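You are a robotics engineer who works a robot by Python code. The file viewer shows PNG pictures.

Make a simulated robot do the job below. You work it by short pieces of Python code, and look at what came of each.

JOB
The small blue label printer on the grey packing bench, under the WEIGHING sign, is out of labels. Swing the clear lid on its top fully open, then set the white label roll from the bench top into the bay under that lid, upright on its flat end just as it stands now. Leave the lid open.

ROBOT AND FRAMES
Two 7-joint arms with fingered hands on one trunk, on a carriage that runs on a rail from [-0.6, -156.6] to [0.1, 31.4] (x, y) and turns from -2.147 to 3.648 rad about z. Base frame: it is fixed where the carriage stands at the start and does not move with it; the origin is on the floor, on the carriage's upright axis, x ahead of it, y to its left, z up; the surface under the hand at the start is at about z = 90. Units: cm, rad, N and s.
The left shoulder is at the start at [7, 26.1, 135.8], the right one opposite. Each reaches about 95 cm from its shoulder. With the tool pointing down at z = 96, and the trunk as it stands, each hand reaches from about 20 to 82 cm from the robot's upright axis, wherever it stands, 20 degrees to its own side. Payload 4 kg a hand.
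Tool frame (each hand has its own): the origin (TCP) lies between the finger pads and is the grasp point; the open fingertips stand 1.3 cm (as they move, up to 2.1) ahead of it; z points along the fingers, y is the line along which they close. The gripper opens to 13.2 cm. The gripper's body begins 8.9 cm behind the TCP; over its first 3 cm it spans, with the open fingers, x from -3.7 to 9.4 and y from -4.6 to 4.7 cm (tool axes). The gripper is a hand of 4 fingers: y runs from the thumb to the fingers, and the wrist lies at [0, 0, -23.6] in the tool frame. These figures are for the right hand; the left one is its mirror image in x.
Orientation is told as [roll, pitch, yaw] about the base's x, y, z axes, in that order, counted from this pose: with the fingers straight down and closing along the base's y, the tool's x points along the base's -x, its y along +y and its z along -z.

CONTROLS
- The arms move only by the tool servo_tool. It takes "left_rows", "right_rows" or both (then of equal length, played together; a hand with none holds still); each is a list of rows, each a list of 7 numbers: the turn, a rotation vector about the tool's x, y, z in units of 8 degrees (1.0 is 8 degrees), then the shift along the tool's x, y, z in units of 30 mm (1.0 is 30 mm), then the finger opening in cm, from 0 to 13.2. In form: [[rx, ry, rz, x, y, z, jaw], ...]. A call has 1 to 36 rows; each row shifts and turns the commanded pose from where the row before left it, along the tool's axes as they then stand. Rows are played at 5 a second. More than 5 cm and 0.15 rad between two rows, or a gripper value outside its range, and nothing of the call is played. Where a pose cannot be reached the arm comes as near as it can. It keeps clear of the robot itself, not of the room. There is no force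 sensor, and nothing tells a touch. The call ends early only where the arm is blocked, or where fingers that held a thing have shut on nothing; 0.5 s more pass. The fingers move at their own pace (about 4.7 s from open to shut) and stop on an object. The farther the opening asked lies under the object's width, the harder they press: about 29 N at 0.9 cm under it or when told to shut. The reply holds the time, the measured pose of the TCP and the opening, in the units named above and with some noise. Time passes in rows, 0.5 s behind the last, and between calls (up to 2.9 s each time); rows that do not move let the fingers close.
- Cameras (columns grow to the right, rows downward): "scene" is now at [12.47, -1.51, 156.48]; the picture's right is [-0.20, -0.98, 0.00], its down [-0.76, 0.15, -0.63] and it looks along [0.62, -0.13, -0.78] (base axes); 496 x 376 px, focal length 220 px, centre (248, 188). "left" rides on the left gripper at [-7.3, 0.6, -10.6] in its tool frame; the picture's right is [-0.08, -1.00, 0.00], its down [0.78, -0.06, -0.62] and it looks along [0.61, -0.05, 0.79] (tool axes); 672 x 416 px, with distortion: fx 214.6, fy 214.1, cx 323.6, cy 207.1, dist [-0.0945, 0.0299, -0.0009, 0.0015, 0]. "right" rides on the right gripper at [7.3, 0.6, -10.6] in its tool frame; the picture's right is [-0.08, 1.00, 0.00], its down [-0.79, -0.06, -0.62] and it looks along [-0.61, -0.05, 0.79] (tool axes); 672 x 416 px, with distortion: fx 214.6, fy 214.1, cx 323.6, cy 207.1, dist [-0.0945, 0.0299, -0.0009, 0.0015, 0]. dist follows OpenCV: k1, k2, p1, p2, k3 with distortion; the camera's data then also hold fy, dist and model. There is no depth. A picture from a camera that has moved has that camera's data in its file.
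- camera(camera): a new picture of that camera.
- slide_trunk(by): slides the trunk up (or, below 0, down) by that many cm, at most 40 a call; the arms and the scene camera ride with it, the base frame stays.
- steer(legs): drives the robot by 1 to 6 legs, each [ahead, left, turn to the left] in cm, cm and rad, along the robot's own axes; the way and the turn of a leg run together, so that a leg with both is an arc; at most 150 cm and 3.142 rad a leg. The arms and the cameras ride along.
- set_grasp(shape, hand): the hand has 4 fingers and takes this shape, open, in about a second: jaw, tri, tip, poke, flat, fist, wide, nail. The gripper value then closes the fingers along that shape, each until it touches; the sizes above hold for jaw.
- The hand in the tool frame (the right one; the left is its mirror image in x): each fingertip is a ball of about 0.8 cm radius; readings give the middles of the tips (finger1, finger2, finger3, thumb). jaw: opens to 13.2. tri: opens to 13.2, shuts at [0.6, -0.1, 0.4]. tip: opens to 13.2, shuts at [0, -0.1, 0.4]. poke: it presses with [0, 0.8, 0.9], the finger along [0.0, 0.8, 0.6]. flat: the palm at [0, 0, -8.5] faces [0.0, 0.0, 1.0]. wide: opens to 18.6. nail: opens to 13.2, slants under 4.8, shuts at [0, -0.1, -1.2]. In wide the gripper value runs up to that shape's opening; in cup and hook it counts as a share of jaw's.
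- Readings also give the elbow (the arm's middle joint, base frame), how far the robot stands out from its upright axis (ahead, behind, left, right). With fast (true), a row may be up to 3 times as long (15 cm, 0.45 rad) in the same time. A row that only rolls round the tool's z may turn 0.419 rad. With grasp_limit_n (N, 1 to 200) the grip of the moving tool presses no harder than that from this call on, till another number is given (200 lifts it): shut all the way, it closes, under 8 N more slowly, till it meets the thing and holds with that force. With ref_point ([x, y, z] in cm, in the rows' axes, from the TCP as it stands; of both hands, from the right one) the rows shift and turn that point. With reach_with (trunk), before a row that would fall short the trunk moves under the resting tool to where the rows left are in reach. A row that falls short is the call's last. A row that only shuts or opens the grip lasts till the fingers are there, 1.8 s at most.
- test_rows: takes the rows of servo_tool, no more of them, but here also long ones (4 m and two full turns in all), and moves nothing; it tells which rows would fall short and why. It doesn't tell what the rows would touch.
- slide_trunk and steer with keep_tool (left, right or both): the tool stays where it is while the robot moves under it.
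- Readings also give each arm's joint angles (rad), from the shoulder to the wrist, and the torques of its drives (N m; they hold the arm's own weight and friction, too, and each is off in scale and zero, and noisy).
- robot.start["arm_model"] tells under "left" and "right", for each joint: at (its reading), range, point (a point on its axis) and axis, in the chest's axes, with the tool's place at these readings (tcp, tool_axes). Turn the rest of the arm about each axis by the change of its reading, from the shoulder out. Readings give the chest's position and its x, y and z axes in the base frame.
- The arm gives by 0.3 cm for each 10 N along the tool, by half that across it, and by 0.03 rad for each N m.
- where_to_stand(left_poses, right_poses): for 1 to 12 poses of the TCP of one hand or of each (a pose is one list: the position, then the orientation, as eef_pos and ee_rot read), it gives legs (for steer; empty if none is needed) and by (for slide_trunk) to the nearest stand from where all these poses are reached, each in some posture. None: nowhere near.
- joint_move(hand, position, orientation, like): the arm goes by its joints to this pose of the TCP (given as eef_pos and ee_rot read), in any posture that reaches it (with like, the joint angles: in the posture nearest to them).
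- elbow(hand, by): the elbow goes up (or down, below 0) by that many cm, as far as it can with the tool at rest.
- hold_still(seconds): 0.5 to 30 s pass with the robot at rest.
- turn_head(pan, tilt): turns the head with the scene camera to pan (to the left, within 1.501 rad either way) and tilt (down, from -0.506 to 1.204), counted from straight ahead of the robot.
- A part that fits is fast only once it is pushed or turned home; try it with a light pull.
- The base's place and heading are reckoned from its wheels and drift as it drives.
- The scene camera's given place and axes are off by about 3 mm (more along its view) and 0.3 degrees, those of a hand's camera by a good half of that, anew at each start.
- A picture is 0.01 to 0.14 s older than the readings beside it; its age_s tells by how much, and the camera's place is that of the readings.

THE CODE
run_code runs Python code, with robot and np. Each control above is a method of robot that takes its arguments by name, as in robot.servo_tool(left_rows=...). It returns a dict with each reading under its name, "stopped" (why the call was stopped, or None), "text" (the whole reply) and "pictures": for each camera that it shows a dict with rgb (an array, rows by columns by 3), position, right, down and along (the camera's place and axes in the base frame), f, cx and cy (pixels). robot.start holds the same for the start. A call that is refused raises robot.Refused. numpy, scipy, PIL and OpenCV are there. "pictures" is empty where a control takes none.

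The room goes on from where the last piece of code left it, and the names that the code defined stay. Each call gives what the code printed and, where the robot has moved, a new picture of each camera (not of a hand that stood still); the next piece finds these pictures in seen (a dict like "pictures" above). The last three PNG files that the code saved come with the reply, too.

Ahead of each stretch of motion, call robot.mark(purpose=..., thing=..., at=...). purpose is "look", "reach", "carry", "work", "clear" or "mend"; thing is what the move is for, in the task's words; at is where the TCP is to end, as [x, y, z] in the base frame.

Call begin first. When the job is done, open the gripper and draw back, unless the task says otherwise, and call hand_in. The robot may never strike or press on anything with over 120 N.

Request:
begin()

```text
The code runs in /workdir/runs/start0.
time_s: 0.0
left_eef_pos: [53.79, 33.52, 133.1]
left_ee_rot: [0.0, 0.0, 0.001]
left_width: 13.17
left_shape: jaw
left_fingertips: [[-2.36, 7.36, 0.55], [-0.03, 7.45, 0.47], [2.36, 7.4, 0.56], [0.05, -7.6, 0.39]]
left_joint angles: [1.806, 0.904, -1.326, 1.48, -1.452, 2.011, -0.951]
left_joint torques: [15.9, -2.81, 4.62, -2.73, 1.19, -0.1, -0.04]
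left_elbow: [31.37, 53.61, 142.69]
right_eef_pos: [60.41, -23.27, 132.45]
right_ee_rot: [0.0, -0.001, -0.002]
right_width: 13.18
right_shape: jaw
right_fingertips: [[2.22, 7.43, 0.47], [-0.02, 7.4, 0.51], [-2.28, 7.37, 0.5], [0.0, -7.55, 0.41]]
right_joint angles: [1.712, 0.621, -1.197, 1.665, 1.744, -2.011, -0.464]
right_joint torques: [18.51, -0.19, 5.3, -0.33, -1.22, 0.25, 0.1]
right_elbow: [38.63, -45.41, 141.54]
trunk travel left (down, up): [-83.5, 10.5]
robot x, y, heading: [0.22, 0.04, -0.0]
stands out: [65.2, 21.9, 61.1, 177.6]
chest position: [0.09, -0.03, 135.74]
chest axes: [[1.0, 0.0, 0.0], [0.0, 1.0, 0.0], [0.0, 0.0, 1.0]]
head pan, tilt: [-0.201, 0.888]
at 0 s; pictures: scene, right, left
```

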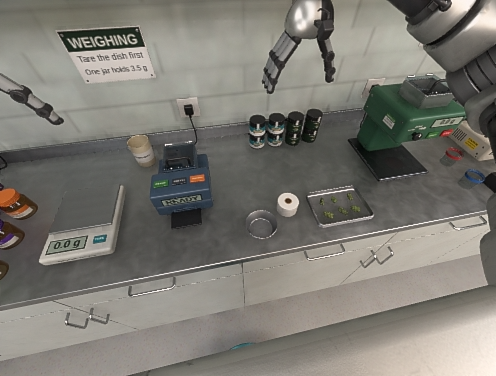

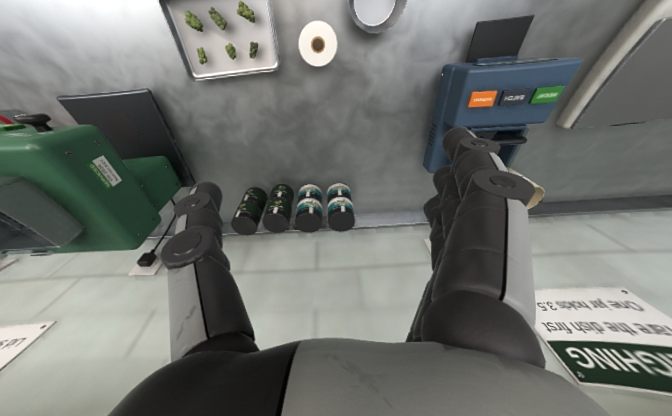

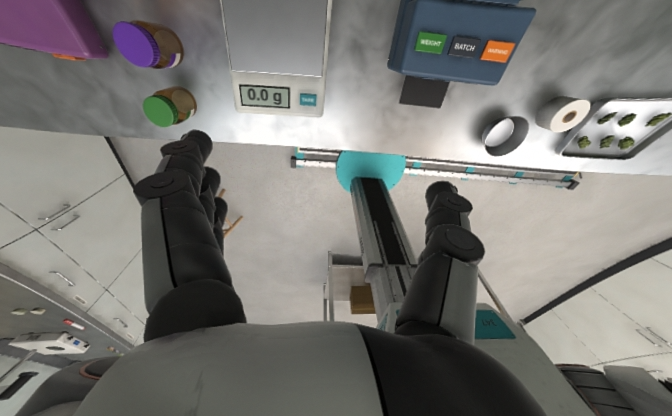

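```python
from PIL import Image
import cv2
S=robot.start
print(S.keys())
P=S['pictures']
for k,p in P.items():
    print(k,{a:(b if a!='rgb' else b.shape) for a,b in p.items()})
def crop(p,box,s,name):
    im=Image.fromarray(np.asarray(p['rgb']).astype(np.uint8)).crop(box)
    im=im.resize((im.width*s,im.height*s),Image.LANCZOS); im.save(name)
crop(P['scene'],(120,110,320,250),6,'a.png')
crop(P['right'],(400,0,620,220),5,'b.png')
crop(P['left'],(360,0,620,170),4,'c.png')
print(S['arm_model'])
```

```text
dict_keys(['stopped', 'text', 'time_s', 'left_eef_pos', 'left_ee_rot', 'left_width', 'left_shape', 'left_fingertips', 'left_joint angles', 'left_joint torques', 'left_elbow', 'right_eef_pos', 'right_ee_rot', 'right_width', 'right_shape', 'right_fingertips', 'right_joint angles', 'right_joint torques', 'right_elbow', 'trunk travel left (down, up)', 'robot x, y, heading', 'stands out', 'chest position', 'chest axes', 'head pan, tilt', 'pictures', 'arm_model'])
scene {'position': array([ 12.47,  -1.51, 156.48]), 'right': array([-0.1988, -0.98  ,  0.    ]), 'down': array([-0.7606,  0.1543, -0.6307]), 'along': array([ 0.6181, -0.1254, -0.7761]), 'f': 220.2, 'cx': 248.0, 'cy': 188.0, 'age_s': 0.088, 'rgb': (376, 496, 3)}
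right {'position': array([ 52.97, -22.67, 143.16]), 'right': array([ 7.940e-02,  9.968e-01, -7.000e-04]), 'down': array([ 0.7846, -0.062 ,  0.6169]), 'along': array([ 0.6149, -0.0495, -0.787 ]), 'f': 214.6, 'cx': 323.6, 'cy': 207.1, 'fy': 214.1, 'dist': array([-0.0945,  0.0299, -0.0009,  0.0015,  0.    ]), 'model': 'radial', 'age_s': 0.098, 'rgb': (416, 672, 3)}
left {'position': array([ 60.97,  34.01, 143.89]), 'right': array([ 0.0782, -0.9969, -0.0012]), 'down': array([-0.7845, -0.0623,  0.617 ]), 'along': array([-0.6151, -0.0473, -0.787 ]), 'f': 214.6, 'cx': 323.6, 'cy': 207.1, 'fy': 214.1, 'dist': array([-0.0945,  0.0299, -0.0009,  0.0015,  0.    ]), 'model': 'radial', 'age_s': 0.094, 'rgb': (416, 672, 3)}
{'left': {'at': [1.80642, 0.90478, -1.32593, 1.48039, -1.45299, 2.00992, -0.95068], 'range': [[-1.15192, 2.96706], [-0.40143, 2.56563], [-2.56563, 2.56563], [0.03491, 2.51327], [-2.86234, 2.86234], [-2.00713, 2.00713], [-3.00197, 3.00197]], 'point': [[7.0, 18.79, 0.0], [7.0, 26.1, 0.0], [13.72, 34.89, 1.61], [31.53, 53.52, 6.67], [41.0, 50.58, 11.5], [53.79, 33.49, 21.05], [53.79, 33.49, 15.55]], 'axis': [[0.0, -1.0, 0.0], [-0.2334, 0.0, 0.9724], [-0.6008, -0.7863, -0.1442], [0.4119, -0.1498, -0.8989], [-0.7366, 0.526, -0.4252], [0.5812, 0.8138, -0.0001], [0.0, 0.0, 1.0]], 'slides': [False, False, False, False, False, False, False], 'tcp': [53.78, 33.49, -2.58], 'tool_axes': [[-1.0, 0.0001, 0.0], [0.0001, 1.0, 0.0], [0.0, 0.0, -1.0]]}, 'right': {'at': [1.71304, 0.62099, -1.19712, 1.66487, 1.74428, -2.00992, -0.46478], 'range': [[-1.15192, 2.96706], [-0.40143, 2.56563], [-2.56563, 2.56563], [0.03491, 2.51327], [-2.86234, 2.86234], [-2.00713, 2.00713], [-3.00197, 3.00197]], 'point': [[7.0, -18.8, 0.0], [7.0, -26.11, 0.0], [16.0, -32.61, 1.29], [38.51, -45.41, 5.67],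 [45.47, -38.46, 10.65], [60.39, -23.2, 20.21], [60.39, -23.2, 14.71]], 'axis': [[0.0, -1.0, 0.0], [0.1417, 0.0, -0.9899], [0.8051, -0.5819, 0.1153], [-0.3422, -0.297, 0.8915], [0.4067, 0.8084, 0.4255], [0.8934, -0.4493, -0.0003], [-0.0001, 0.0003, -1.0]], 'slides': [False, False, False, False, False, False, False], 'tcp': [60.39, -23.19, -3.42], 'tool_axes': [[-1.0, 0.0011, 0.0001], [0.0011, 1.0, 0.0003], [-0.0001, 0.0003, -1.0]]}}
at 0 s; pictures: a.png, b.png, c.png
```

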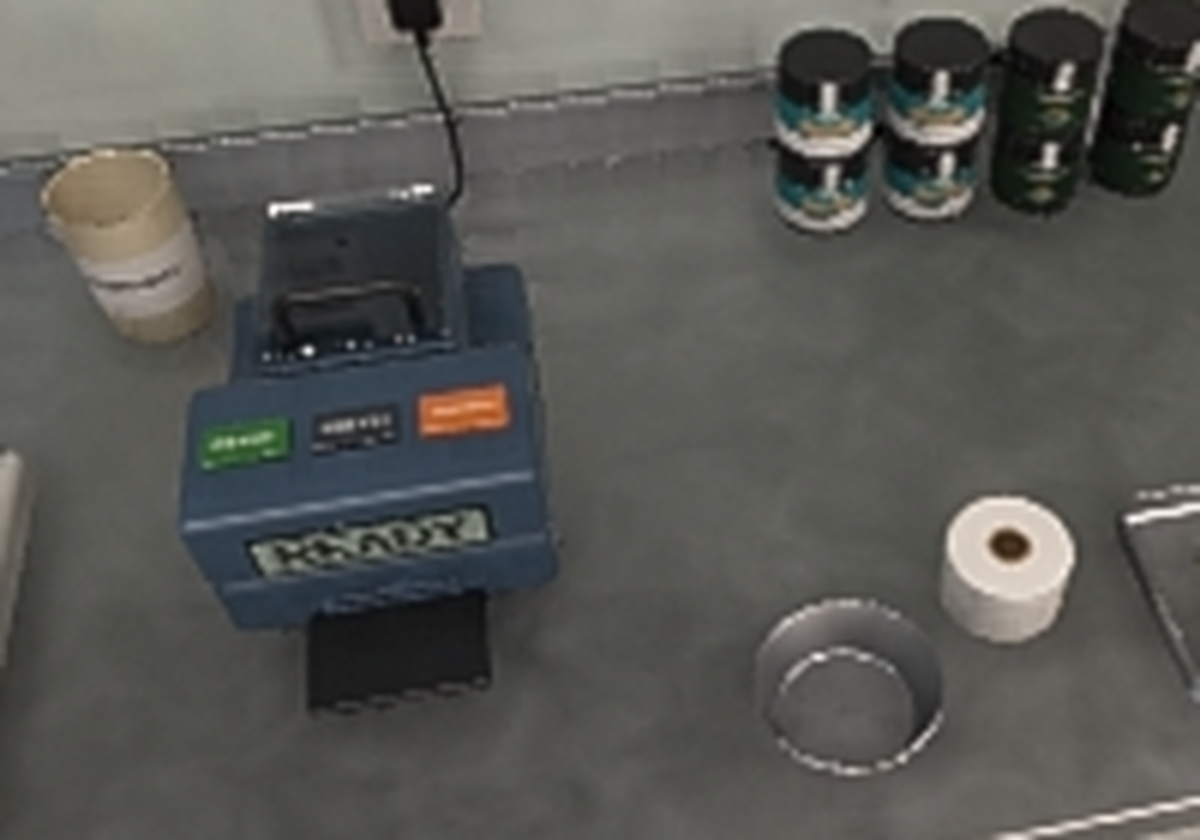

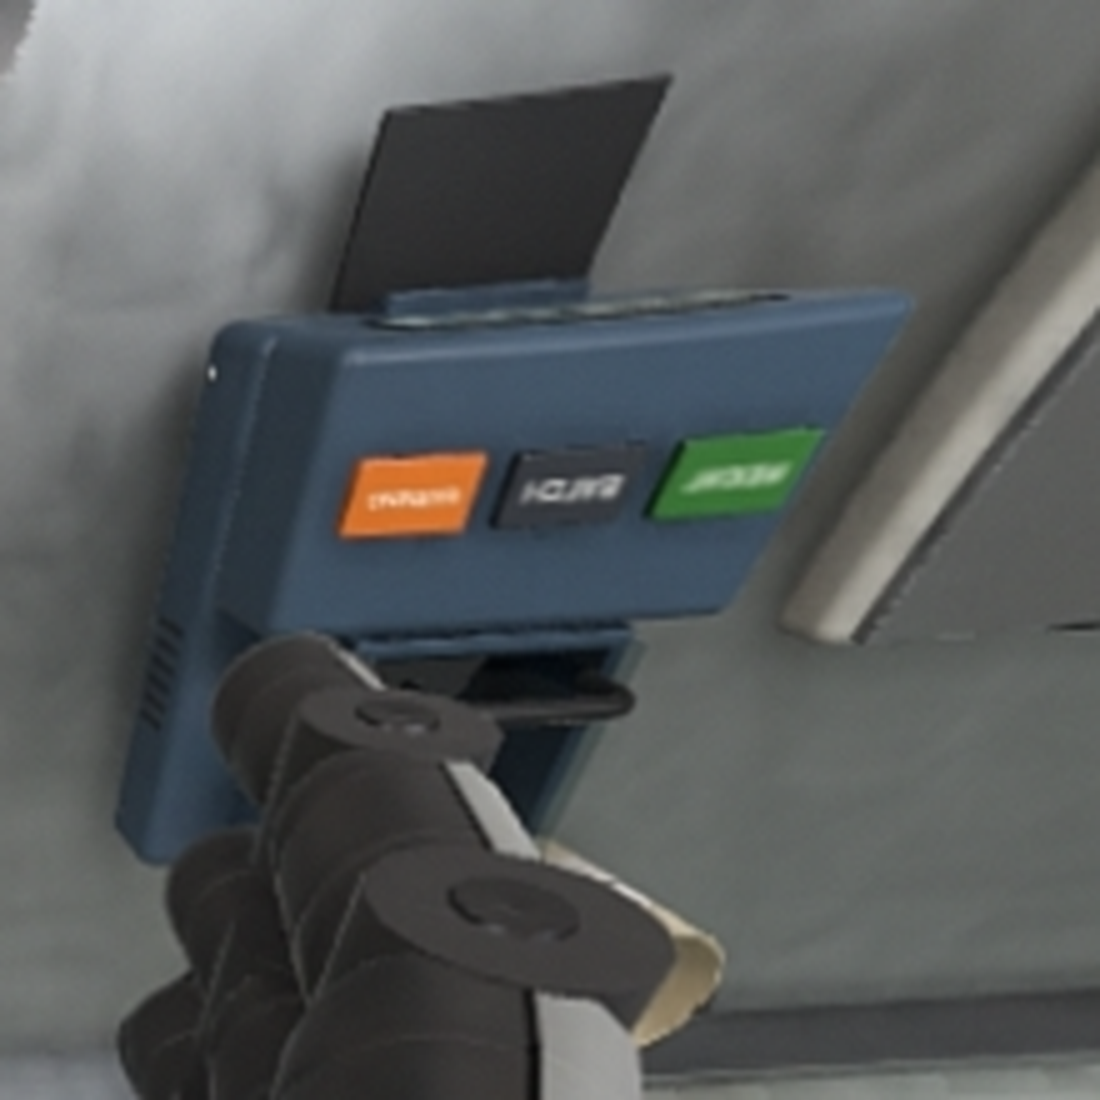

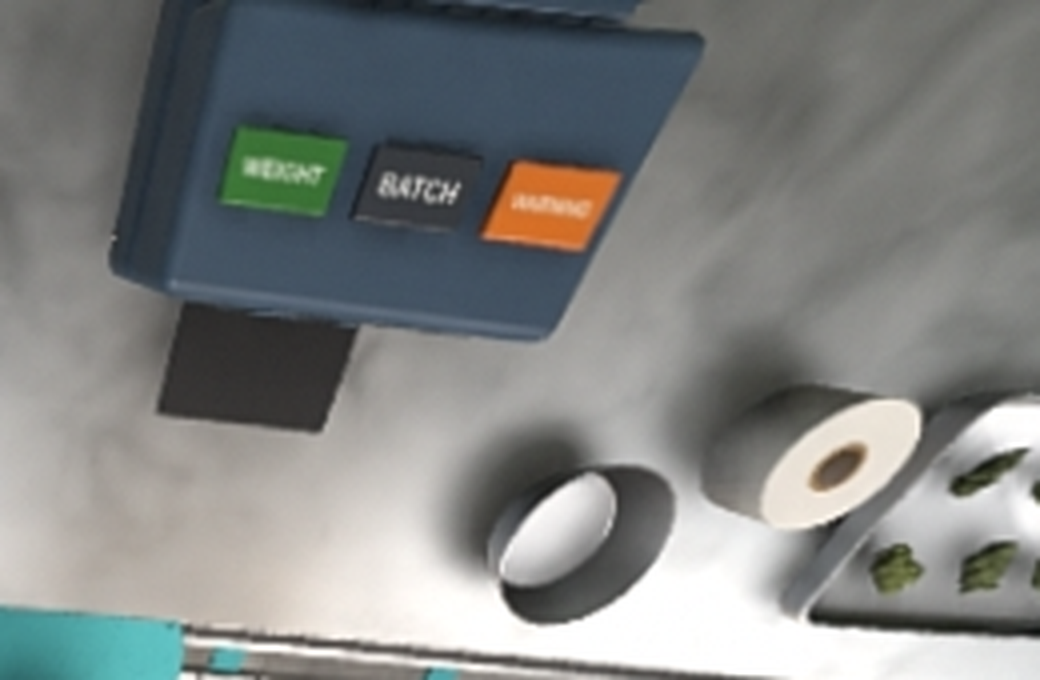

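```python
from scipy.spatial.transform import Rotation as Rot
def KD(p):
    K=np.array([[p['f'],0,p['cx']],[0,p.get('fy',p['f']),p['cy']],[0,0,1.]])
    D=np.array(p.get('dist',np.zeros(5)),float)
    return K,D
def Rc(p):
    return np.array([p['right'],p['down'],p['along']],float).T
def ray(p,uv):
    K,D=KD(p)
    xy=cv2.undistortPointsIter(np.array([[uv]],float),K,D,None,None,(3,50,1e-9))[0,0]
    d=Rc(p)@np.array([xy[0],xy[1],1.]); return np.array(p['position'],float),d/np.linalg.norm(d)
def onz(p,uv,z):
    o,d=ray(p,uv); return o+d*(z-o[2])/d[2]
def proj(p,X):
    K,D=KD(p); X=np.atleast_2d(np.array(X,float))
    c=(X-np.array(p['position']))@Rc(p)
    uv,_=cv2.projectPoints(c.reshape(-1,1,3),np.zeros(3),np.zeros(3),K,D); return uv.reshape(-1,2)
def tri(*obs):
    A=np.zeros((3,3));b=np.zeros(3);rs=[]
    for p,uv in obs:
        o,d=ray(p,uv);M=np.eye(3)-np.outer(d,d);A+=M;b+=M@o;rs.append((o,M))
    X=np.linalg.solve(A,b); return X.round(2),[round(float(np.linalg.norm(M@(X-o))),2) for o,M in rs]
def avg(cam,n=8):
    ps=[robot.camera(camera=cam)['pictures'][cam] for _ in range(n)]
    p=dict(ps[-1]); p['rgb']=np.mean([np.asarray(q['rgb'],float) for q in ps],0)
    for k in ['position','right','down','along']: p[k]=np.mean([q[k] for q in ps],0)
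    return p
def crop(p,box,s,name,g=1.0,pts=None,grid=0):
    a=np.clip(np.asarray(p['rgb'],float)/255,0,1)**g*255
    x0,y0,x1,y1=box
    a=cv2.resize(a[y0:y1,x0:x1].astype(np.float32),None,fx=s,fy=s,interpolation=cv2.INTER_CUBIC)
    a=np.ascontiguousarray(np.clip(a,0,255).astype(np.uint8))
    if grid:
        for x in range((x0//grid+1)*grid,x1,grid):
            X=int((x-x0+.5)*s); cv2.line(a,(X,0),(X,12),(255,255,0),1); cv2.putText(a,str(x),(X-12,24),0,.4,(255,255,0),1)
        for y in range((y0//grid+1)*grid,y1,grid):
            Y=int((y-y0+.5)*s); cv2.line(a,(0,Y),(12,Y),(255,255,0),1); cv2.putText(a,str(y),(14,Y+4),0,.4,(255,255,0),1)
    if pts is not None:
        for u,v in proj(p,pts):
            cv2.circle(a,(int((u-x0+.5)*s),int((v-y0+.5)*s)),2,(255,0,0),-1)
    Image.fromarray(a).save(name)
S0=avg('scene',10);R0=avg('right',6);L0=avg('left',6)
print(robot.camera(camera='scene')['text'])
crop(S0,(140,130,220,235),11,'a.png',0.6,grid=10)
crop(R0,(420,50,590,190),7,'b.png',0.6,grid=10)
```

```text
taken
at 0 s; pictures: a.png, b.png
```

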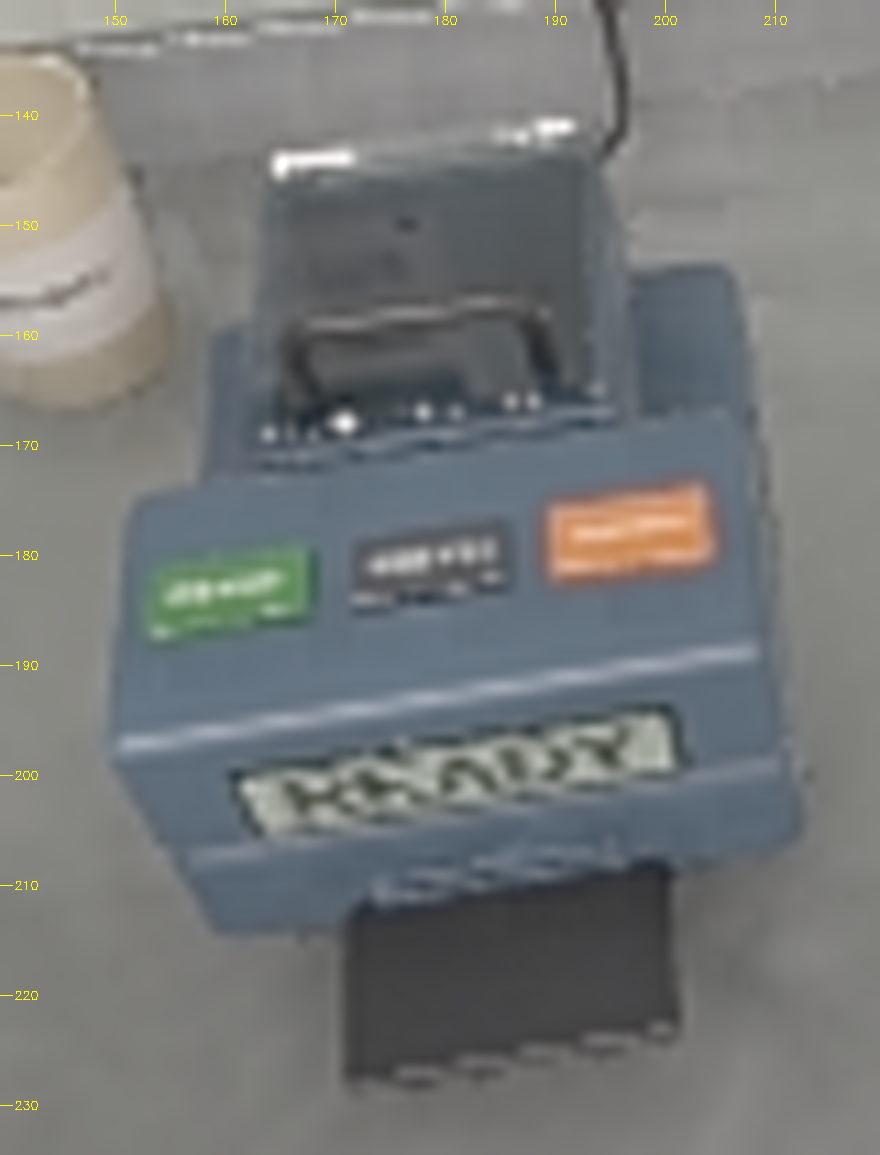

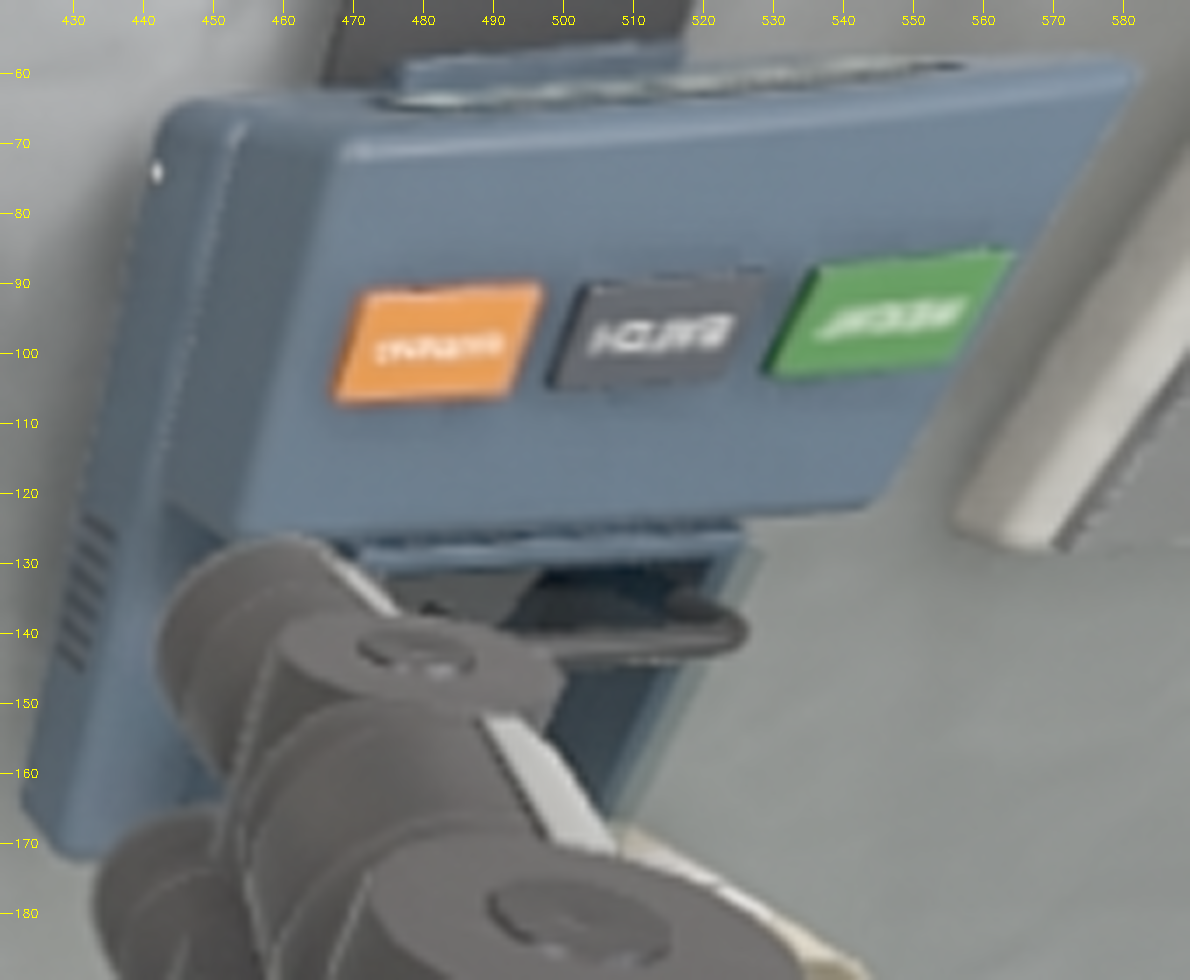

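```python
def L(x,y): return (360+x/4-.5,y/4-.5)
print('green front-left',tri((S0,(153,187.7)),(R0,(564.5,85.5)),(L0,L(220,203))))
print('orange front-right',tri((S0,(204.3,180)),(R0,(471,91)),(L0,L(585,252))))
print('orange back-right',tri((S0,(203.8,173.5)),(R0,(467.2,107)),(L0,L(621,171))))
print('tray FL',tri((S0,(171,228.3)),(R0,(420+668/5-.5,76/5-.5)),(L0,L(158,412))))
print('tray FR',tri((S0,(201.2,223.5)),(R0,(420+385/5-.5,112/5-.5)),(L0,L(323,432))))
print('tray FL',tri((S0,(171,228.3)),(R0,(400+668/5-.5,76/5-.5)),(L0,L(158,412))))
print('tray FR',tri((S0,(201.2,223.5)),(R0,(400+385/5-.5,112/5-.5)),(L0,L(323,432))))
print('roll top',tri((S0,(120+1010/6-.5,110+545/6-.5)),(R0,(317.5,44.5)),(L0,L(840,466))))
print('handle left top',tri((S0,(166.5,160)),(R0,(523.5,140.5))))
print('handle left foot',tri((S0,(168.3,167)),(R0,(517,136))))
print('lid FL',tri((S0,(162,169.5)),(R0,(528,128))))
print('body top FL',tri((S0,(149.5,197.5)),(R0,(582,60)),(L0,L(168,288))))
print('body top FR',tri((S0,(209,188.7)),(R0,(468,71)),(L0,L(553,337))))
print('body top BR',tri((S0,(207,166.5)),(R0,(454,125)),(L0,L(705,38))))
crop(S0,(235,180,325,250),11,'a.png',0.8,grid=10)
crop(R0,(260,0,420,100),7,'b.png',1,grid=10)
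crop(L0,(470,80,630,170),7,'c.png',1,grid=10)
```

```text
green front-left (array([ 61.61,  19.3 , 102.16]), [0.19, 0.4, 0.25])
orange front-right (array([ 61.53,   3.07, 102.06]), [0.33, 0.54, 0.29])
orange back-right (array([ 64.27,   3.16, 102.1 ]), [0.48, 0.55, 0.32])
tray FL (array([51.64, 16.73, 93.98]), [1.1, 1.02, 0.61])
tray FR (array([51.5 ,  7.25, 94.15]), [1.28, 1.18, 0.73])
tray FL (array([51.58, 16.14, 92.26]), [0.34, 0.65, 0.38])
tray FR (array([51.53,  6.29, 92.24]), [0.26, 0.57, 0.36])
roll top (array([ 53.15, -23.76,  94.6 ]), [0.4, 0.65, 0.45])
handle left top (array([ 69.67,  14.15, 105.59]), [0.35, 0.35])
handle left foot (array([ 69.55,  14.55, 102.88]), [0.01, 0.01])
lid FL (array([ 68.27,  16.32, 102.97]), [0.34, 0.34])
body top FL (array([ 58.33,  20.32, 101.43]), [0.26, 0.48, 0.27])
body top FR (array([ 58.36,   1.97, 101.22]), [0.27, 0.45, 0.27])
body top BR (array([ 68.02,   2.02, 101.25]), [0.65, 0.75, 0.45])
at 0 s; pictures: a.png, b.png, c.png
```

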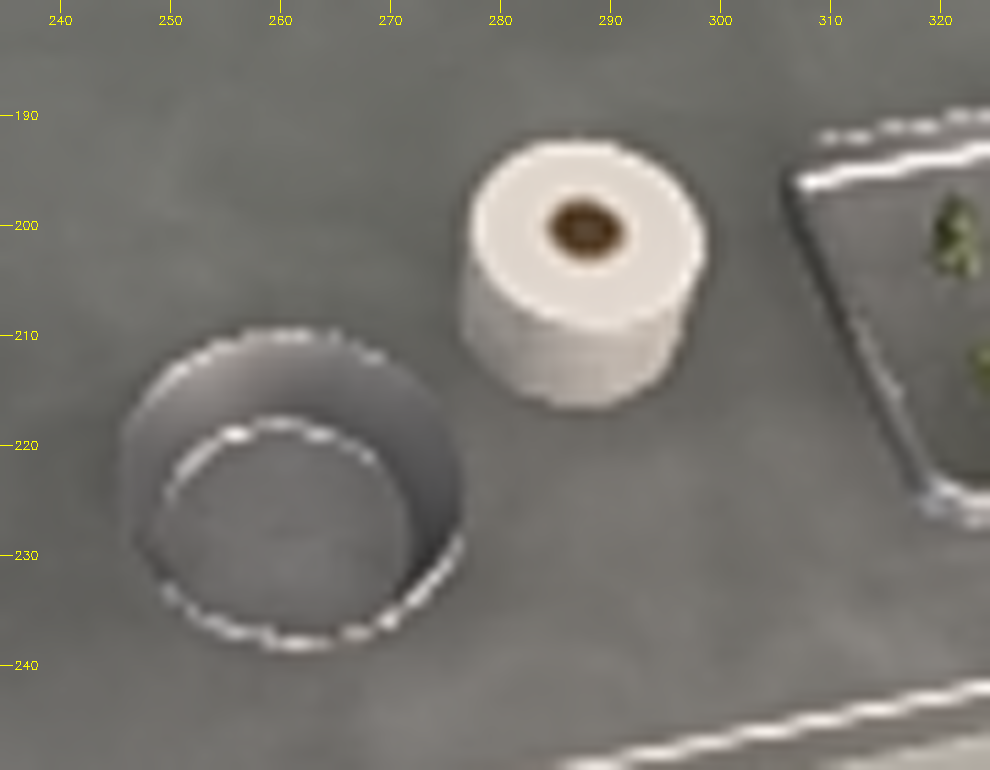

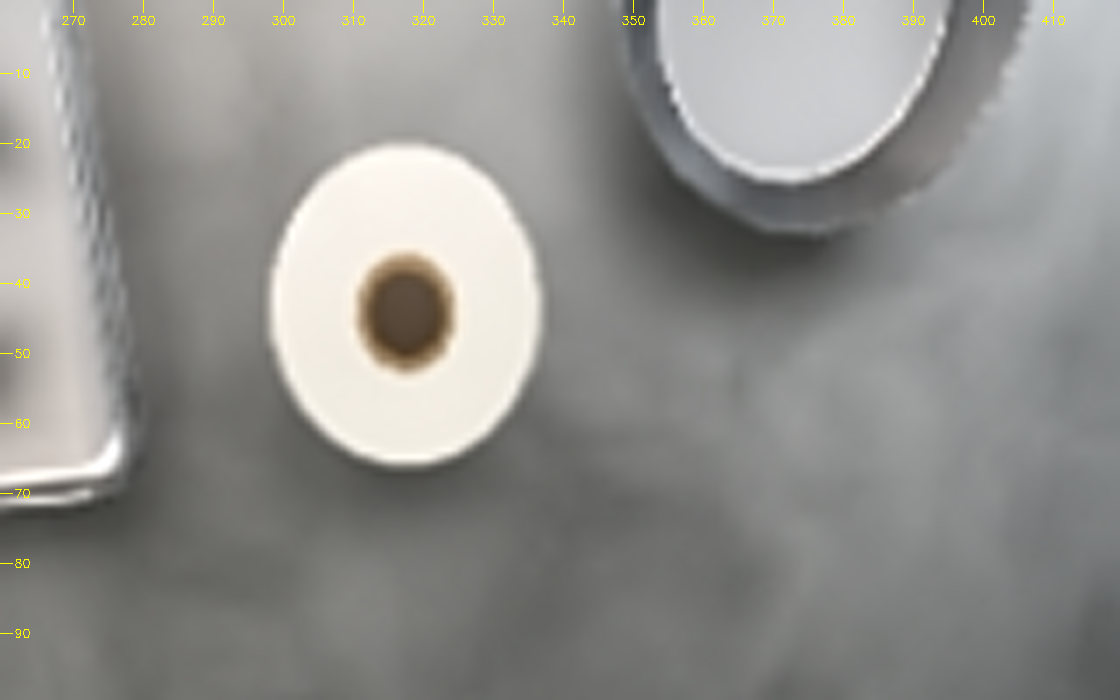

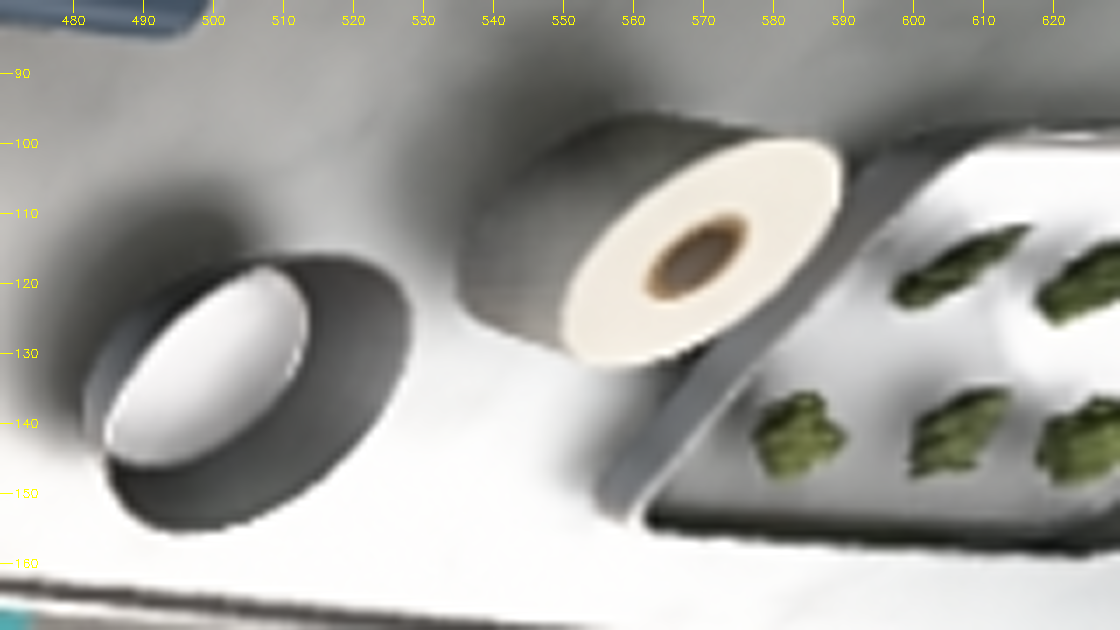

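```python
np.set_printoptions(precision=2,suppress=True)
for z in (94.6,95.2):
  print('R',[onz(R0,u,z) for u in [(298,43),(337,43),(317.5,20),(317.5,66),(317.5,44.3)]])
  print('S',[onz(S0,u,z) for u in [(277.3,200),(298.7,201.5),(287,192.2),(288.7,209.4),(287.8,200.4)]])
  print('L',[onz(L0,u,z) for u in [(569,116.3)]])
print('roll bottom front',onz(S0,(287.5,216.6),90), onz(L0,(535,120),90))
for z in (102,103):
  print('lid',[onz(S0,u,z) for u in [(162,169.5),(195.5,165.5),(164,144),(193,140.7)]])
print('handle',[onz(S0,u,105.6) for u in [(166.5,160),(177,158.3),(187.3,157.5)]])
print('handle feet',[onz(S0,u,102.9) for u in [(168.3,167),(189.3,164)]])
print('dish',[onz(S0,u,93.5) for u in [(245.5,224),(277,224),(260,209.5),(262,238.5)]])
print('dish R',[onz(R0,u,93.5) for u in [(374,33),(347,0),(407,0)]])
print('tray',[onz(R0,u,91.5) for u in [(278,66),(270,0)]])
print('backsplash foot',[onz(S0,u,90) for u in [(120+500/6,110+168/6),(120+750/6,110+145/6)]])
print('base back right',tri((S0,(206.5,153.5)),(R0,(430,172))))
print('cup',[onz(S0,u,90) for u in [(147,166.5)]], tri((S0,(127.5,143)),(R0,(544,194))))
print('socket',tri((S0,(189,109)),(R0,(432,243))))
print('sign',tri((S0,(156,78)),(R0,(528,296))))
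crop(S0,(30,10,330,190),4,'a.png',0.8,grid=20)
crop(R0,(400,150,672,416),4,'b.png',1,grid=20)
```

```text
R [array([ 51.96, -27.42,  94.6 ]), array([ 52.57, -20.22,  94.6 ]), array([ 48.88, -23.51,  94.6 ]), array([ 56.03, -24.17,  94.6 ]), array([ 52.48, -23.84,  94.6 ])]
S [array([ 54.48, -20.4 ,  94.6 ]), array([ 52.4 , -27.45,  94.6 ]), array([ 57.1 , -24.75,  94.6 ]), array([ 49.97, -23.05,  94.6 ]), array([ 53.59, -23.91,  94.6 ])]
L [array([ 53.46, -23.25,  94.6 ])]
R [array([ 51.97, -27.36,  95.2 ]), array([ 52.57, -20.25,  95.2 ]), array([ 48.93, -23.5 ,  95.2 ]), array([ 55.99, -24.15,  95.2 ]), array([ 52.49, -23.83,  95.2 ])]
S [array([ 54.07, -20.22,  95.2 ]), array([ 52.01, -27.2 ,  95.2 ]), array([ 56.66, -24.53,  95.2 ]), array([ 49.6 , -22.84,  95.2 ]), array([ 53.19, -23.7 ,  95.2 ])]
L [array([ 53.55, -22.56,  95.2 ])]
roll bottom front [ 49.94 -23.29  90.  ] [ 51.23 -20.66  90.  ]
lid [array([ 69.7,  16.9, 102. ]), array([ 69.37,   5.57, 102.  ]), array([ 83.36,  16.73, 102.  ]), array([ 83.15,   5.82, 102.  ])]
lid [array([ 68.65,  16.56, 103.  ]), array([ 68.32,   5.44, 103.  ]), array([ 82.06,  16.39, 103.  ]), array([ 81.85,   5.69, 103.  ])]
handle [array([ 70.11,  14.41, 105.6 ]), array([ 70.25,  10.99, 105.6 ]), array([ 69.96,   7.6 , 105.6 ])]
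handle feet [array([ 69.54,  14.55, 102.9 ]), array([ 69.58,   7.51, 102.9 ])]
dish [array([48.  , -7.89, 93.5 ]), array([ 45.96, -17.93,  93.5 ]), array([ 52.54, -13.82,  93.5 ]), array([ 41.95, -11.93,  93.5 ])]
dish R [array([ 51.48, -13.24,  93.5 ]), array([ 46.46, -18.17,  93.5 ]), array([47.2 , -7.76, 93.5 ])]
tray [array([ 55.48, -32.42,  91.5 ]), array([ 45.  , -31.88,  91.5 ])]
backsplash foot [array([99.77,  2.52, 90.  ]), array([ 98.71, -17.52,  90.  ])]
base back right (array([80.09,  1.48, 97.24]), [0.13, 0.13])
cup [array([85.37, 27.24, 90.  ])] (array([ 85.68,  29.88, 102.26]), [0.46, 0.46])
socket (array([101.51,   5.59, 103.08]), [1.5, 1.5])
sign (array([ 93.64,  14.03, 122.56]), [0.64, 0.64])
at 0 s; pictures: a.png, b.png
```

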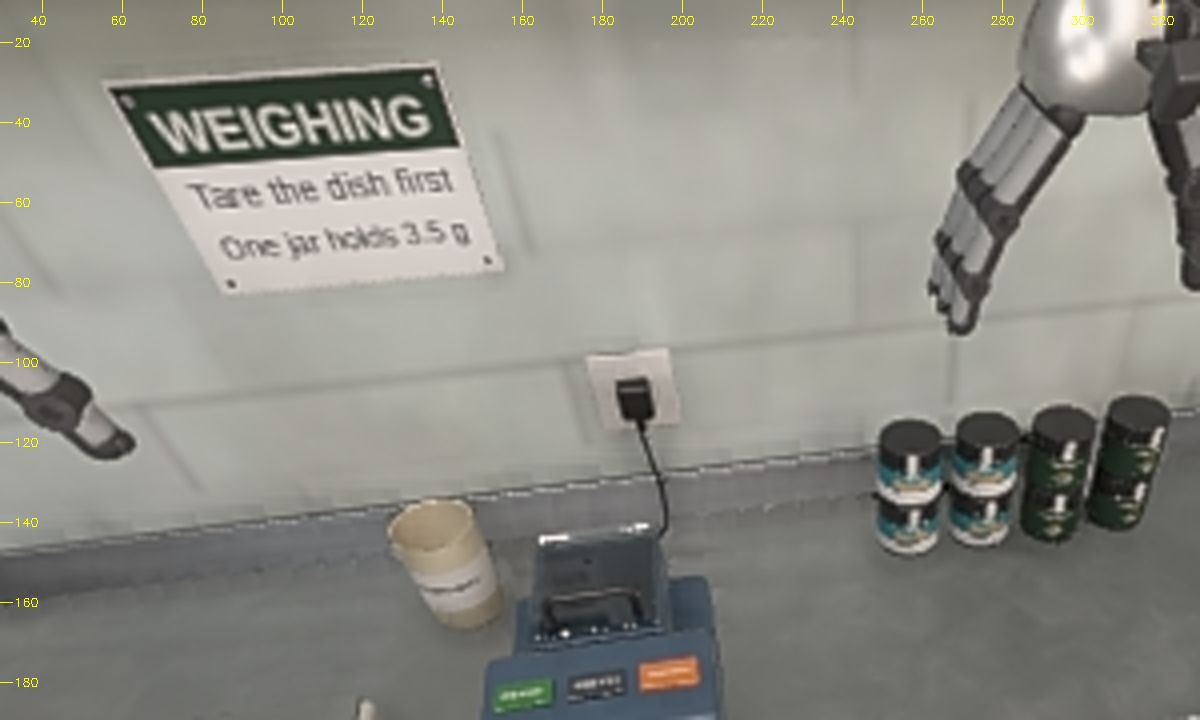

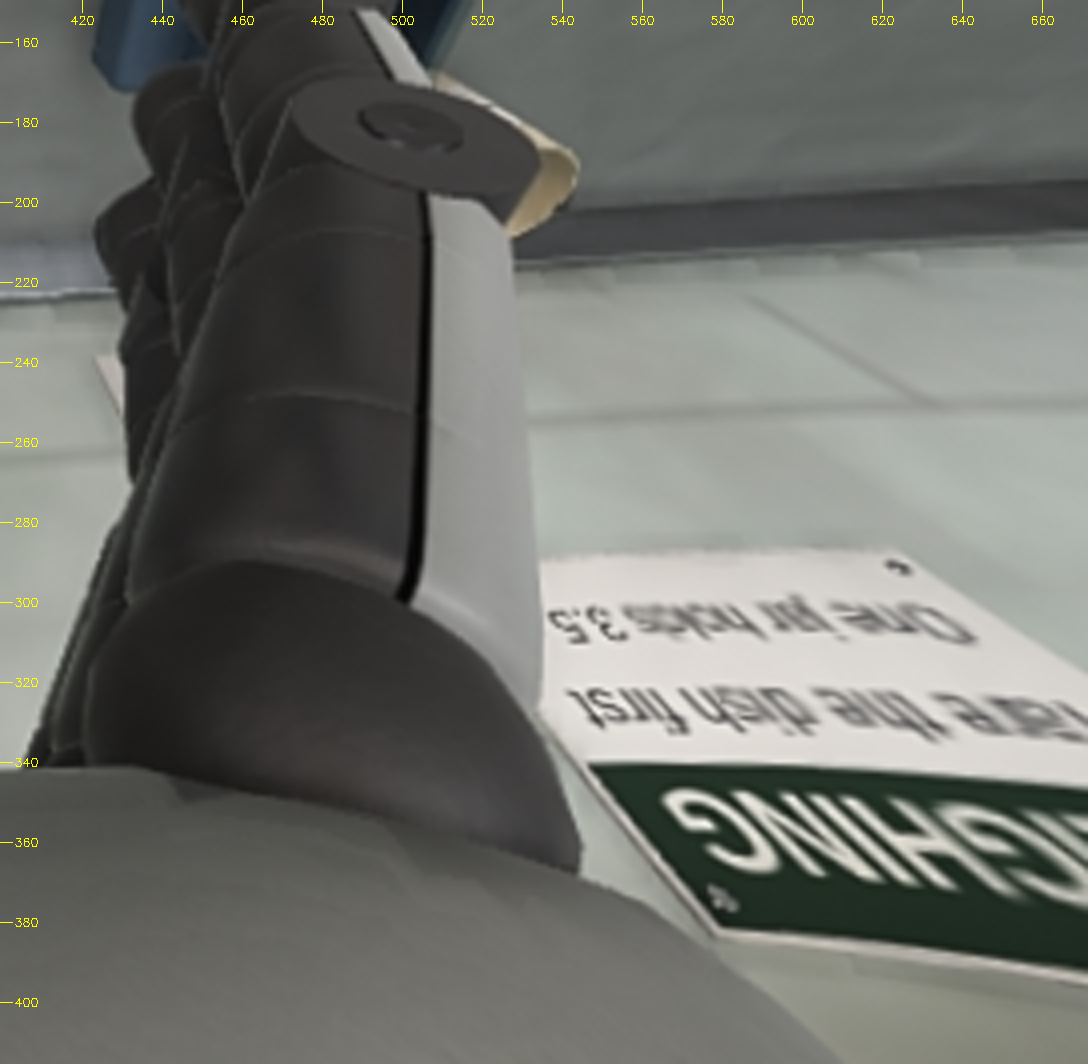

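```python
R_DOWN=np.diag([-1.,1,-1])
def rpy2R(r): return Rot.from_euler('xyz',r).as_matrix()@R_DOWN
def R2rpy(R): return Rot.from_matrix(R@R_DOWN.T).as_euler('xyz')
print(rpy2R([0,-0.5,0]))
poses=[[70.5,11,103.5,0,-0.3,0],[84,11,113,0,-0.6,0],[53,-23.7,94,0,0,-0.78],[74.5,11,101,0,0,-0.78],[74.5,11,101,0,0,0.78],[74.5,11,112,0,0,0.78]]
r=robot.where_to_stand(right_poses=poses); print(r['text'])
AM=S['arm_model']['right']
def fk(q):
    T=np.eye(4);pts=[]
    for i in range(7):
        a=np.array(AM['axis'][i]);a/=np.linalg.norm(a);p=np.array(AM['point'][i])
        pts.append(T[:3,:3]@p+T[:3,3])
        R=Rot.from_rotvec(a*(q[i]-AM['at'][i])).as_matrix();M=np.eye(4);M[:3,:3]=R;M[:3,3]=p-R@p;T=T@M
    return T[:3,:3]@np.array(AM['tcp'])+T[:3,3],T[:3,:3]@np.array(AM['tool_axes']).T,pts
from scipy.optimize import least_squares
lo,hi=np.array(AM['range']).T
def ik(pose,th,q0,cz=135.74,cy=0):
    C=Rot.from_euler('z',th).as_matrix();p=C.T@(np.array(pose[:3])-[0,cy,cz]);R=C.T@rpy2R(pose[3:])
    q0=np.clip(q0,lo+1e-3,hi-1e-3)
    def f(q):
        a,B,_=fk(q);return np.r_[a-p,30*Rot.from_matrix(B@R.T).as_rotvec(),0.2*(q-q0)]
    s=least_squares(f,q0,bounds=(lo,hi));return s.x,np.linalg.norm(s.fun[:6]),C@fk(s.x)[2][3]+[0,cy,cz]
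for th in (0.55,):
    q=np.array(AM['at'])
    for p in poses:
        q,e,el=ik(p,th,q);print(th,p,q,round(e,2),el)
```

```text
[[-0.88  0.    0.48]
 [ 0.    1.    0.  ]
 [-0.48  0.   -0.88]]
legs: [[0.0, 0.0, 1.047]]
by: 0.0
0.55 [70.5, 11, 103.5, 0, -0.3, 0] [ 1.23  0.71 -1.44  1.78  1.   -1.55  0.05] 0.0 [ 55.54 -22.38 126.12]
0.55 [84, 11, 113, 0, -0.6, 0] [ 1.38  0.67 -1.48  1.52  0.83 -1.45 -0.13] 0.0 [ 56.56 -20.15 130.27]
0.55 [53, -23.7, 94, 0, 0, -0.78] [ 1.1   1.63 -1.81  2.36  1.04 -1.08  0.62] 0.0 [ 39.5  -50.24 134.71]
0.55 [74.5, 11, 101, 0, 0, -0.78] [ 1.4   0.61 -1.6   1.35  1.46 -1.42  0.51] 0.01 [ 56.55 -17.86 130.02]
0.55 [74.5, 11, 101, 0, 0, 0.78] [ 1.42  0.61 -1.64  1.35  1.48 -1.4  -1.05] 0.0 [ 56.64 -17.79 130.66]
0.55 [74.5, 11, 112, 0, 0, 0.78] [ 1.57  0.63 -1.58  1.41  1.57 -1.56 -1.03] 0.0 [ 57.   -18.63 135.83]
at 0 s; pictures: scene
```

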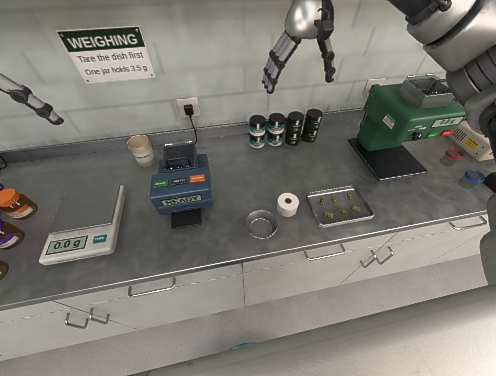

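```python
robot.mark(purpose="reach",thing="clear lid of the label printer",at=[63.3,13.6,132.5])
r=robot.steer(legs=[[0,0,0.58]]);print(r['text'])
```

```text
time_s: 2.1
left_eef_pos: [27.24, 57.14, 133.27]
left_ee_rot: [-0.001, 0.001, 0.569]
left_width: 13.17
left_shape: jaw
left_fingertips: [[-2.36, 7.36, 0.55], [-0.03, 7.45, 0.47], [2.36, 7.4, 0.56], [0.05, -7.6, 0.39]]
left_joint angles: [1.806, 0.904, -1.326, 1.48, -1.452, 2.009, -0.951]
left_joint torques: [16.46, -3.19, 4.82, -2.96, 1.1, -0.05, -0.06]
left_elbow: [-2.2, 62.23, 142.5]
right_eef_pos: [63.42, 13.05, 132.32]
right_ee_rot: [0.002, -0.001, 0.571]
right_width: 13.18
right_shape: jaw
right_fingertips: [[2.22, 7.43, 0.47], [-0.02, 7.4, 0.51], [-2.28, 7.37, 0.5], [0.0, -7.55, 0.41]]
right_joint angles: [1.714, 0.621, -1.197, 1.665, 1.744, -2.011, -0.464]
right_joint torques: [18.24, 0.58, 5.68, 0.12, -1.11, 0.3, 0.12]
right_elbow: [57.01, -17.28, 141.35]
trunk travel left (down, up): [-83.5, 10.5]
robot x, y, heading: [0.23, -0.02, 0.573]
stands out: [65.2, 106.9, 61.0, 155.6]
chest position: [0.09, -0.0, 135.87]
chest axes: [[0.8409, 0.5412, -0.0001], [-0.5412, 0.8409, 0.0008], [0.0005, -0.0006, 1.0]]
head pan, tilt: [-0.201, 0.888]
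at 2 s; pictures: scene, right, left
```

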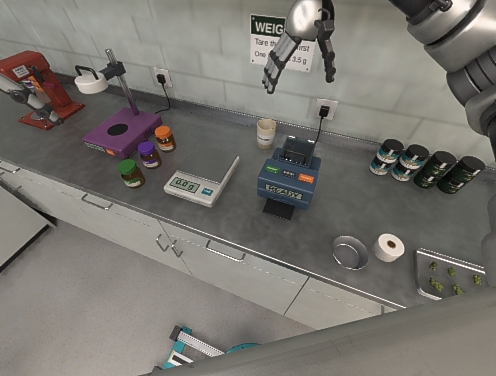

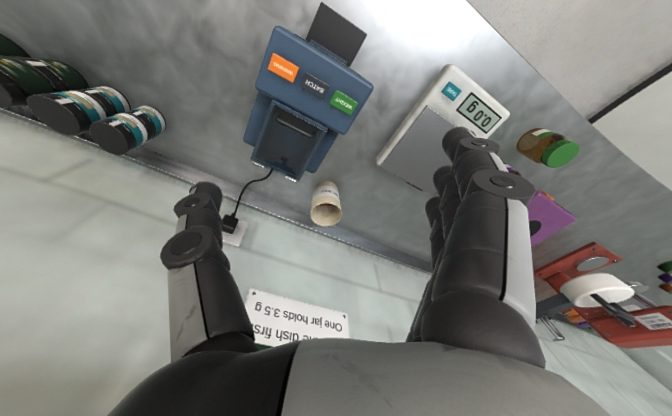

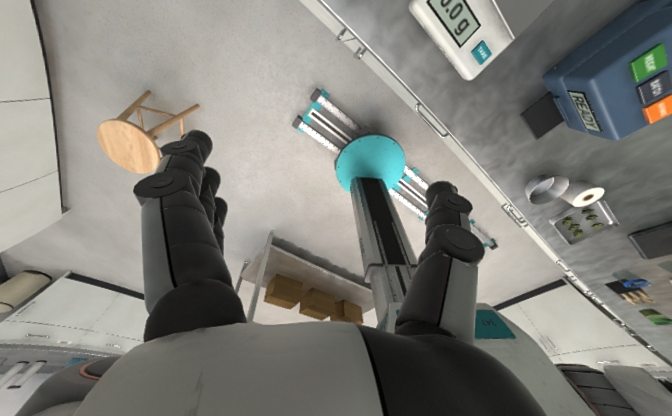

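```python
S1=avg('scene',8);R1=avg('right',8)
crop(R1,(235,85,345,195),10,'a.png',0.55,grid=10)
crop(S1,(250,125,330,225),11,'b.png',0.6,grid=10)
```

```text
at 2 s; pictures: a.png, b.png
```

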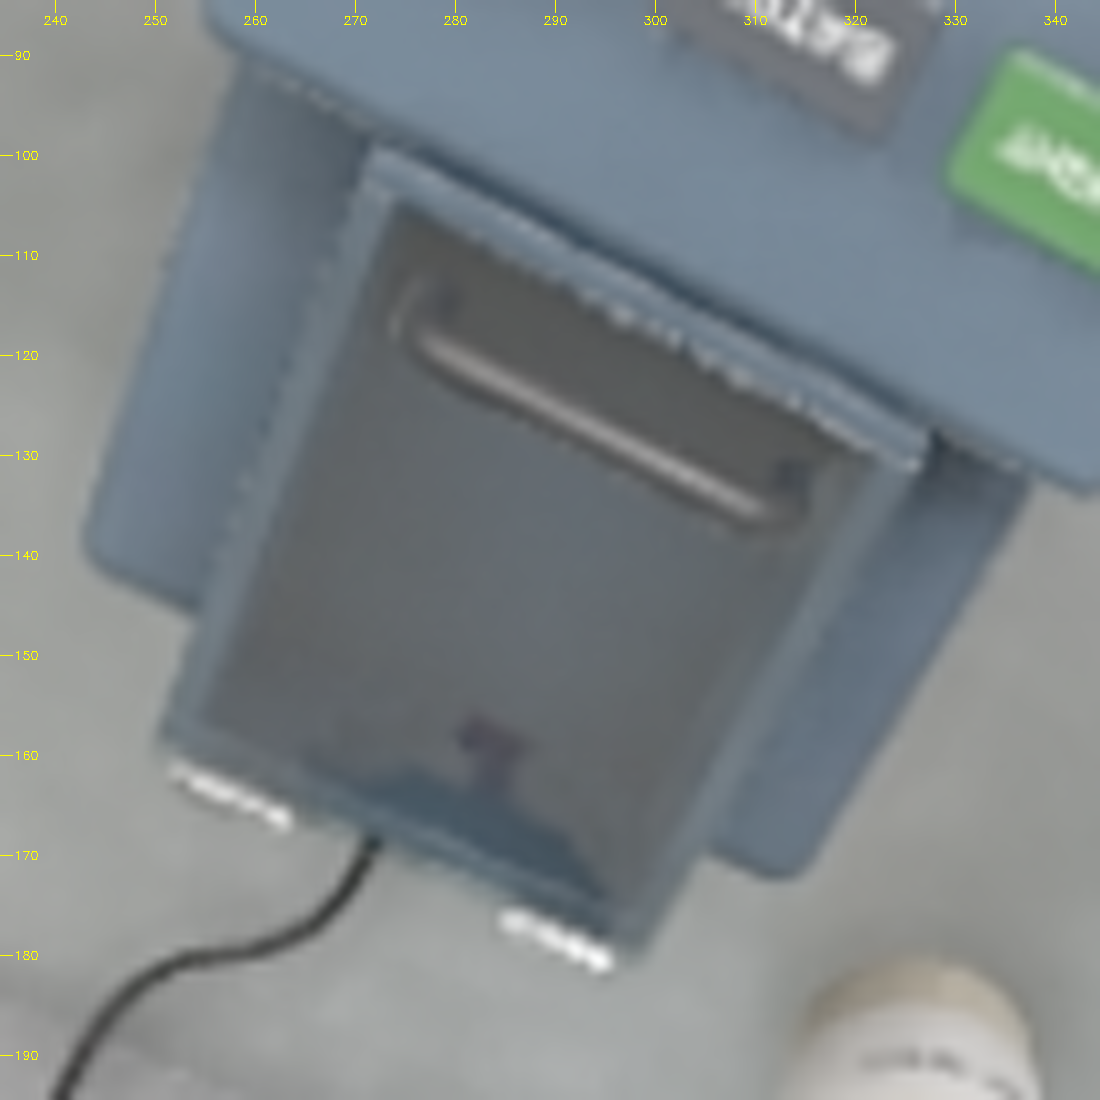

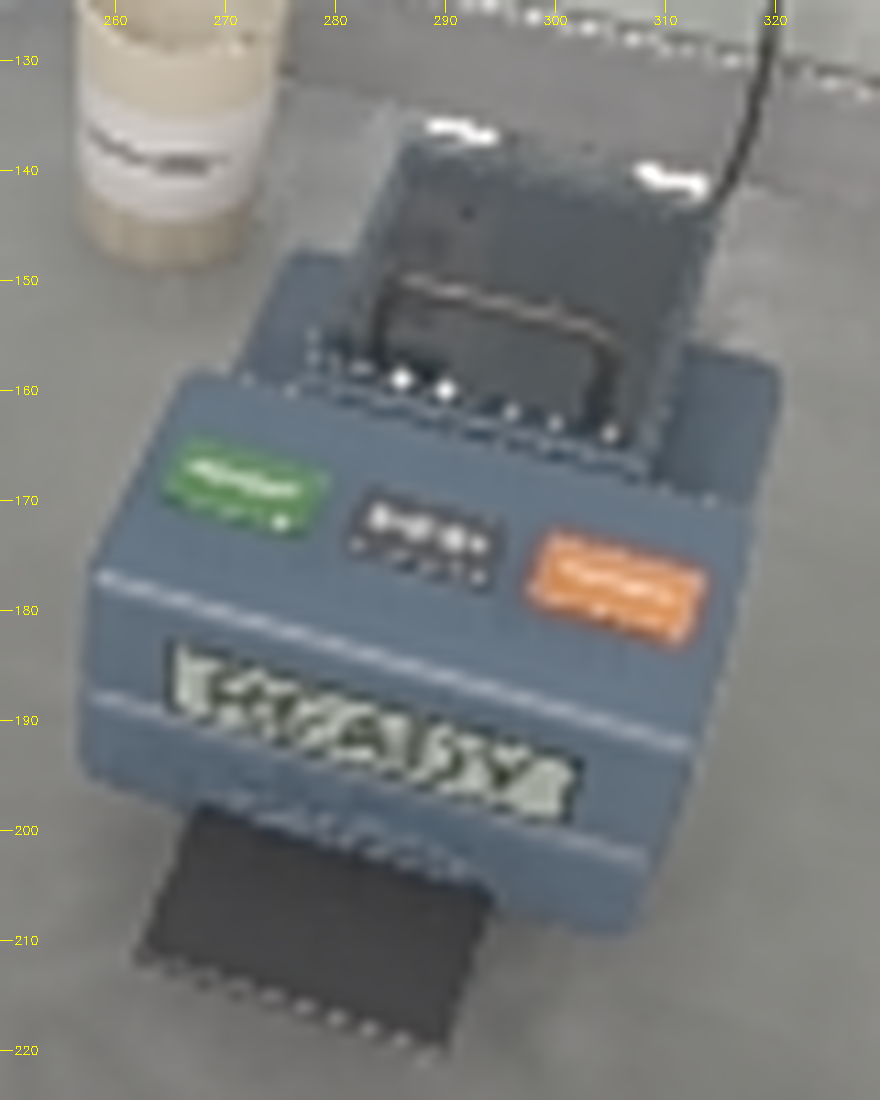

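```python
print('hingeL',tri((S1,(291.5,136.5)),(R1,(290,178.5))))
print('hingeR',tri((S1,(310.7,141)),(R1,(257.5,164))))
print('bar mid',tri((S1,(295.3,152.7)),(R1,(294,127.5))))
print('footL',tri((S1,(284.3,157.5)),(R1,(313.3,131.5)),(R0,(517,136))))
print('footR',tri((S1,(304,162.5)),(R1,(278.5,113.7))))
for z in (102,102.5):
  print('outer',[onz(R1,u,z) for u in [(272,99),(327.5,127.8),(298,181),(250,159)]])
  print('inner',[onz(R1,u,z) for u in [(274.3,104.7),(322,130.3),(295,175),(254.5,156.5)]])
crop(R1,(250,0,380,140),8,'a.png',0.7,grid=10)
crop(S1,(320,220,430,280),9,'b.png',0.9,grid=10)
crop(L0,(385,0,545,115),7,'c.png',0.7,grid=10)
```

```text
hingeL (array([ 80.37,  14.45, 104.08]), [0.19, 0.19])
hingeR (array([ 80.24,   7.23, 104.2 ]), [0.13, 0.13])
bar mid (array([ 69.38,  10.76, 106.35]), [0.15, 0.15])
footL (array([ 69.46,  14.29, 103.05]), [0.09, 0.09, 0.08])
footR (array([ 69.58,   7.25, 102.86]), [0.05, 0.05])
outer [array([ 68.01,   5.16, 102.  ]), array([ 67.93,  16.4 , 102.  ]), array([ 81.38,  16.34, 102.  ]), array([ 81.22,   5.17, 102.  ])]
inner [array([ 68.73,   5.88, 102.  ]), array([ 68.85,  15.71, 102.  ]), array([ 80.3 ,  15.13, 102.  ]), array([ 80.22,   5.85, 102.  ])]
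outer [array([ 67.87,   5.21, 102.5 ]), array([ 67.79,  16.32, 102.5 ]), array([ 81.08,  16.26, 102.5 ]), array([ 80.92,   5.22, 102.5 ])]
inner [array([ 68.58,   5.92, 102.5 ]), array([ 68.7 ,  15.63, 102.5 ]), array([ 80.01,  15.06, 102.5 ]), array([ 79.94,   5.9 , 102.5 ])]
at 2 s; pictures: a.png, b.png, c.png
```

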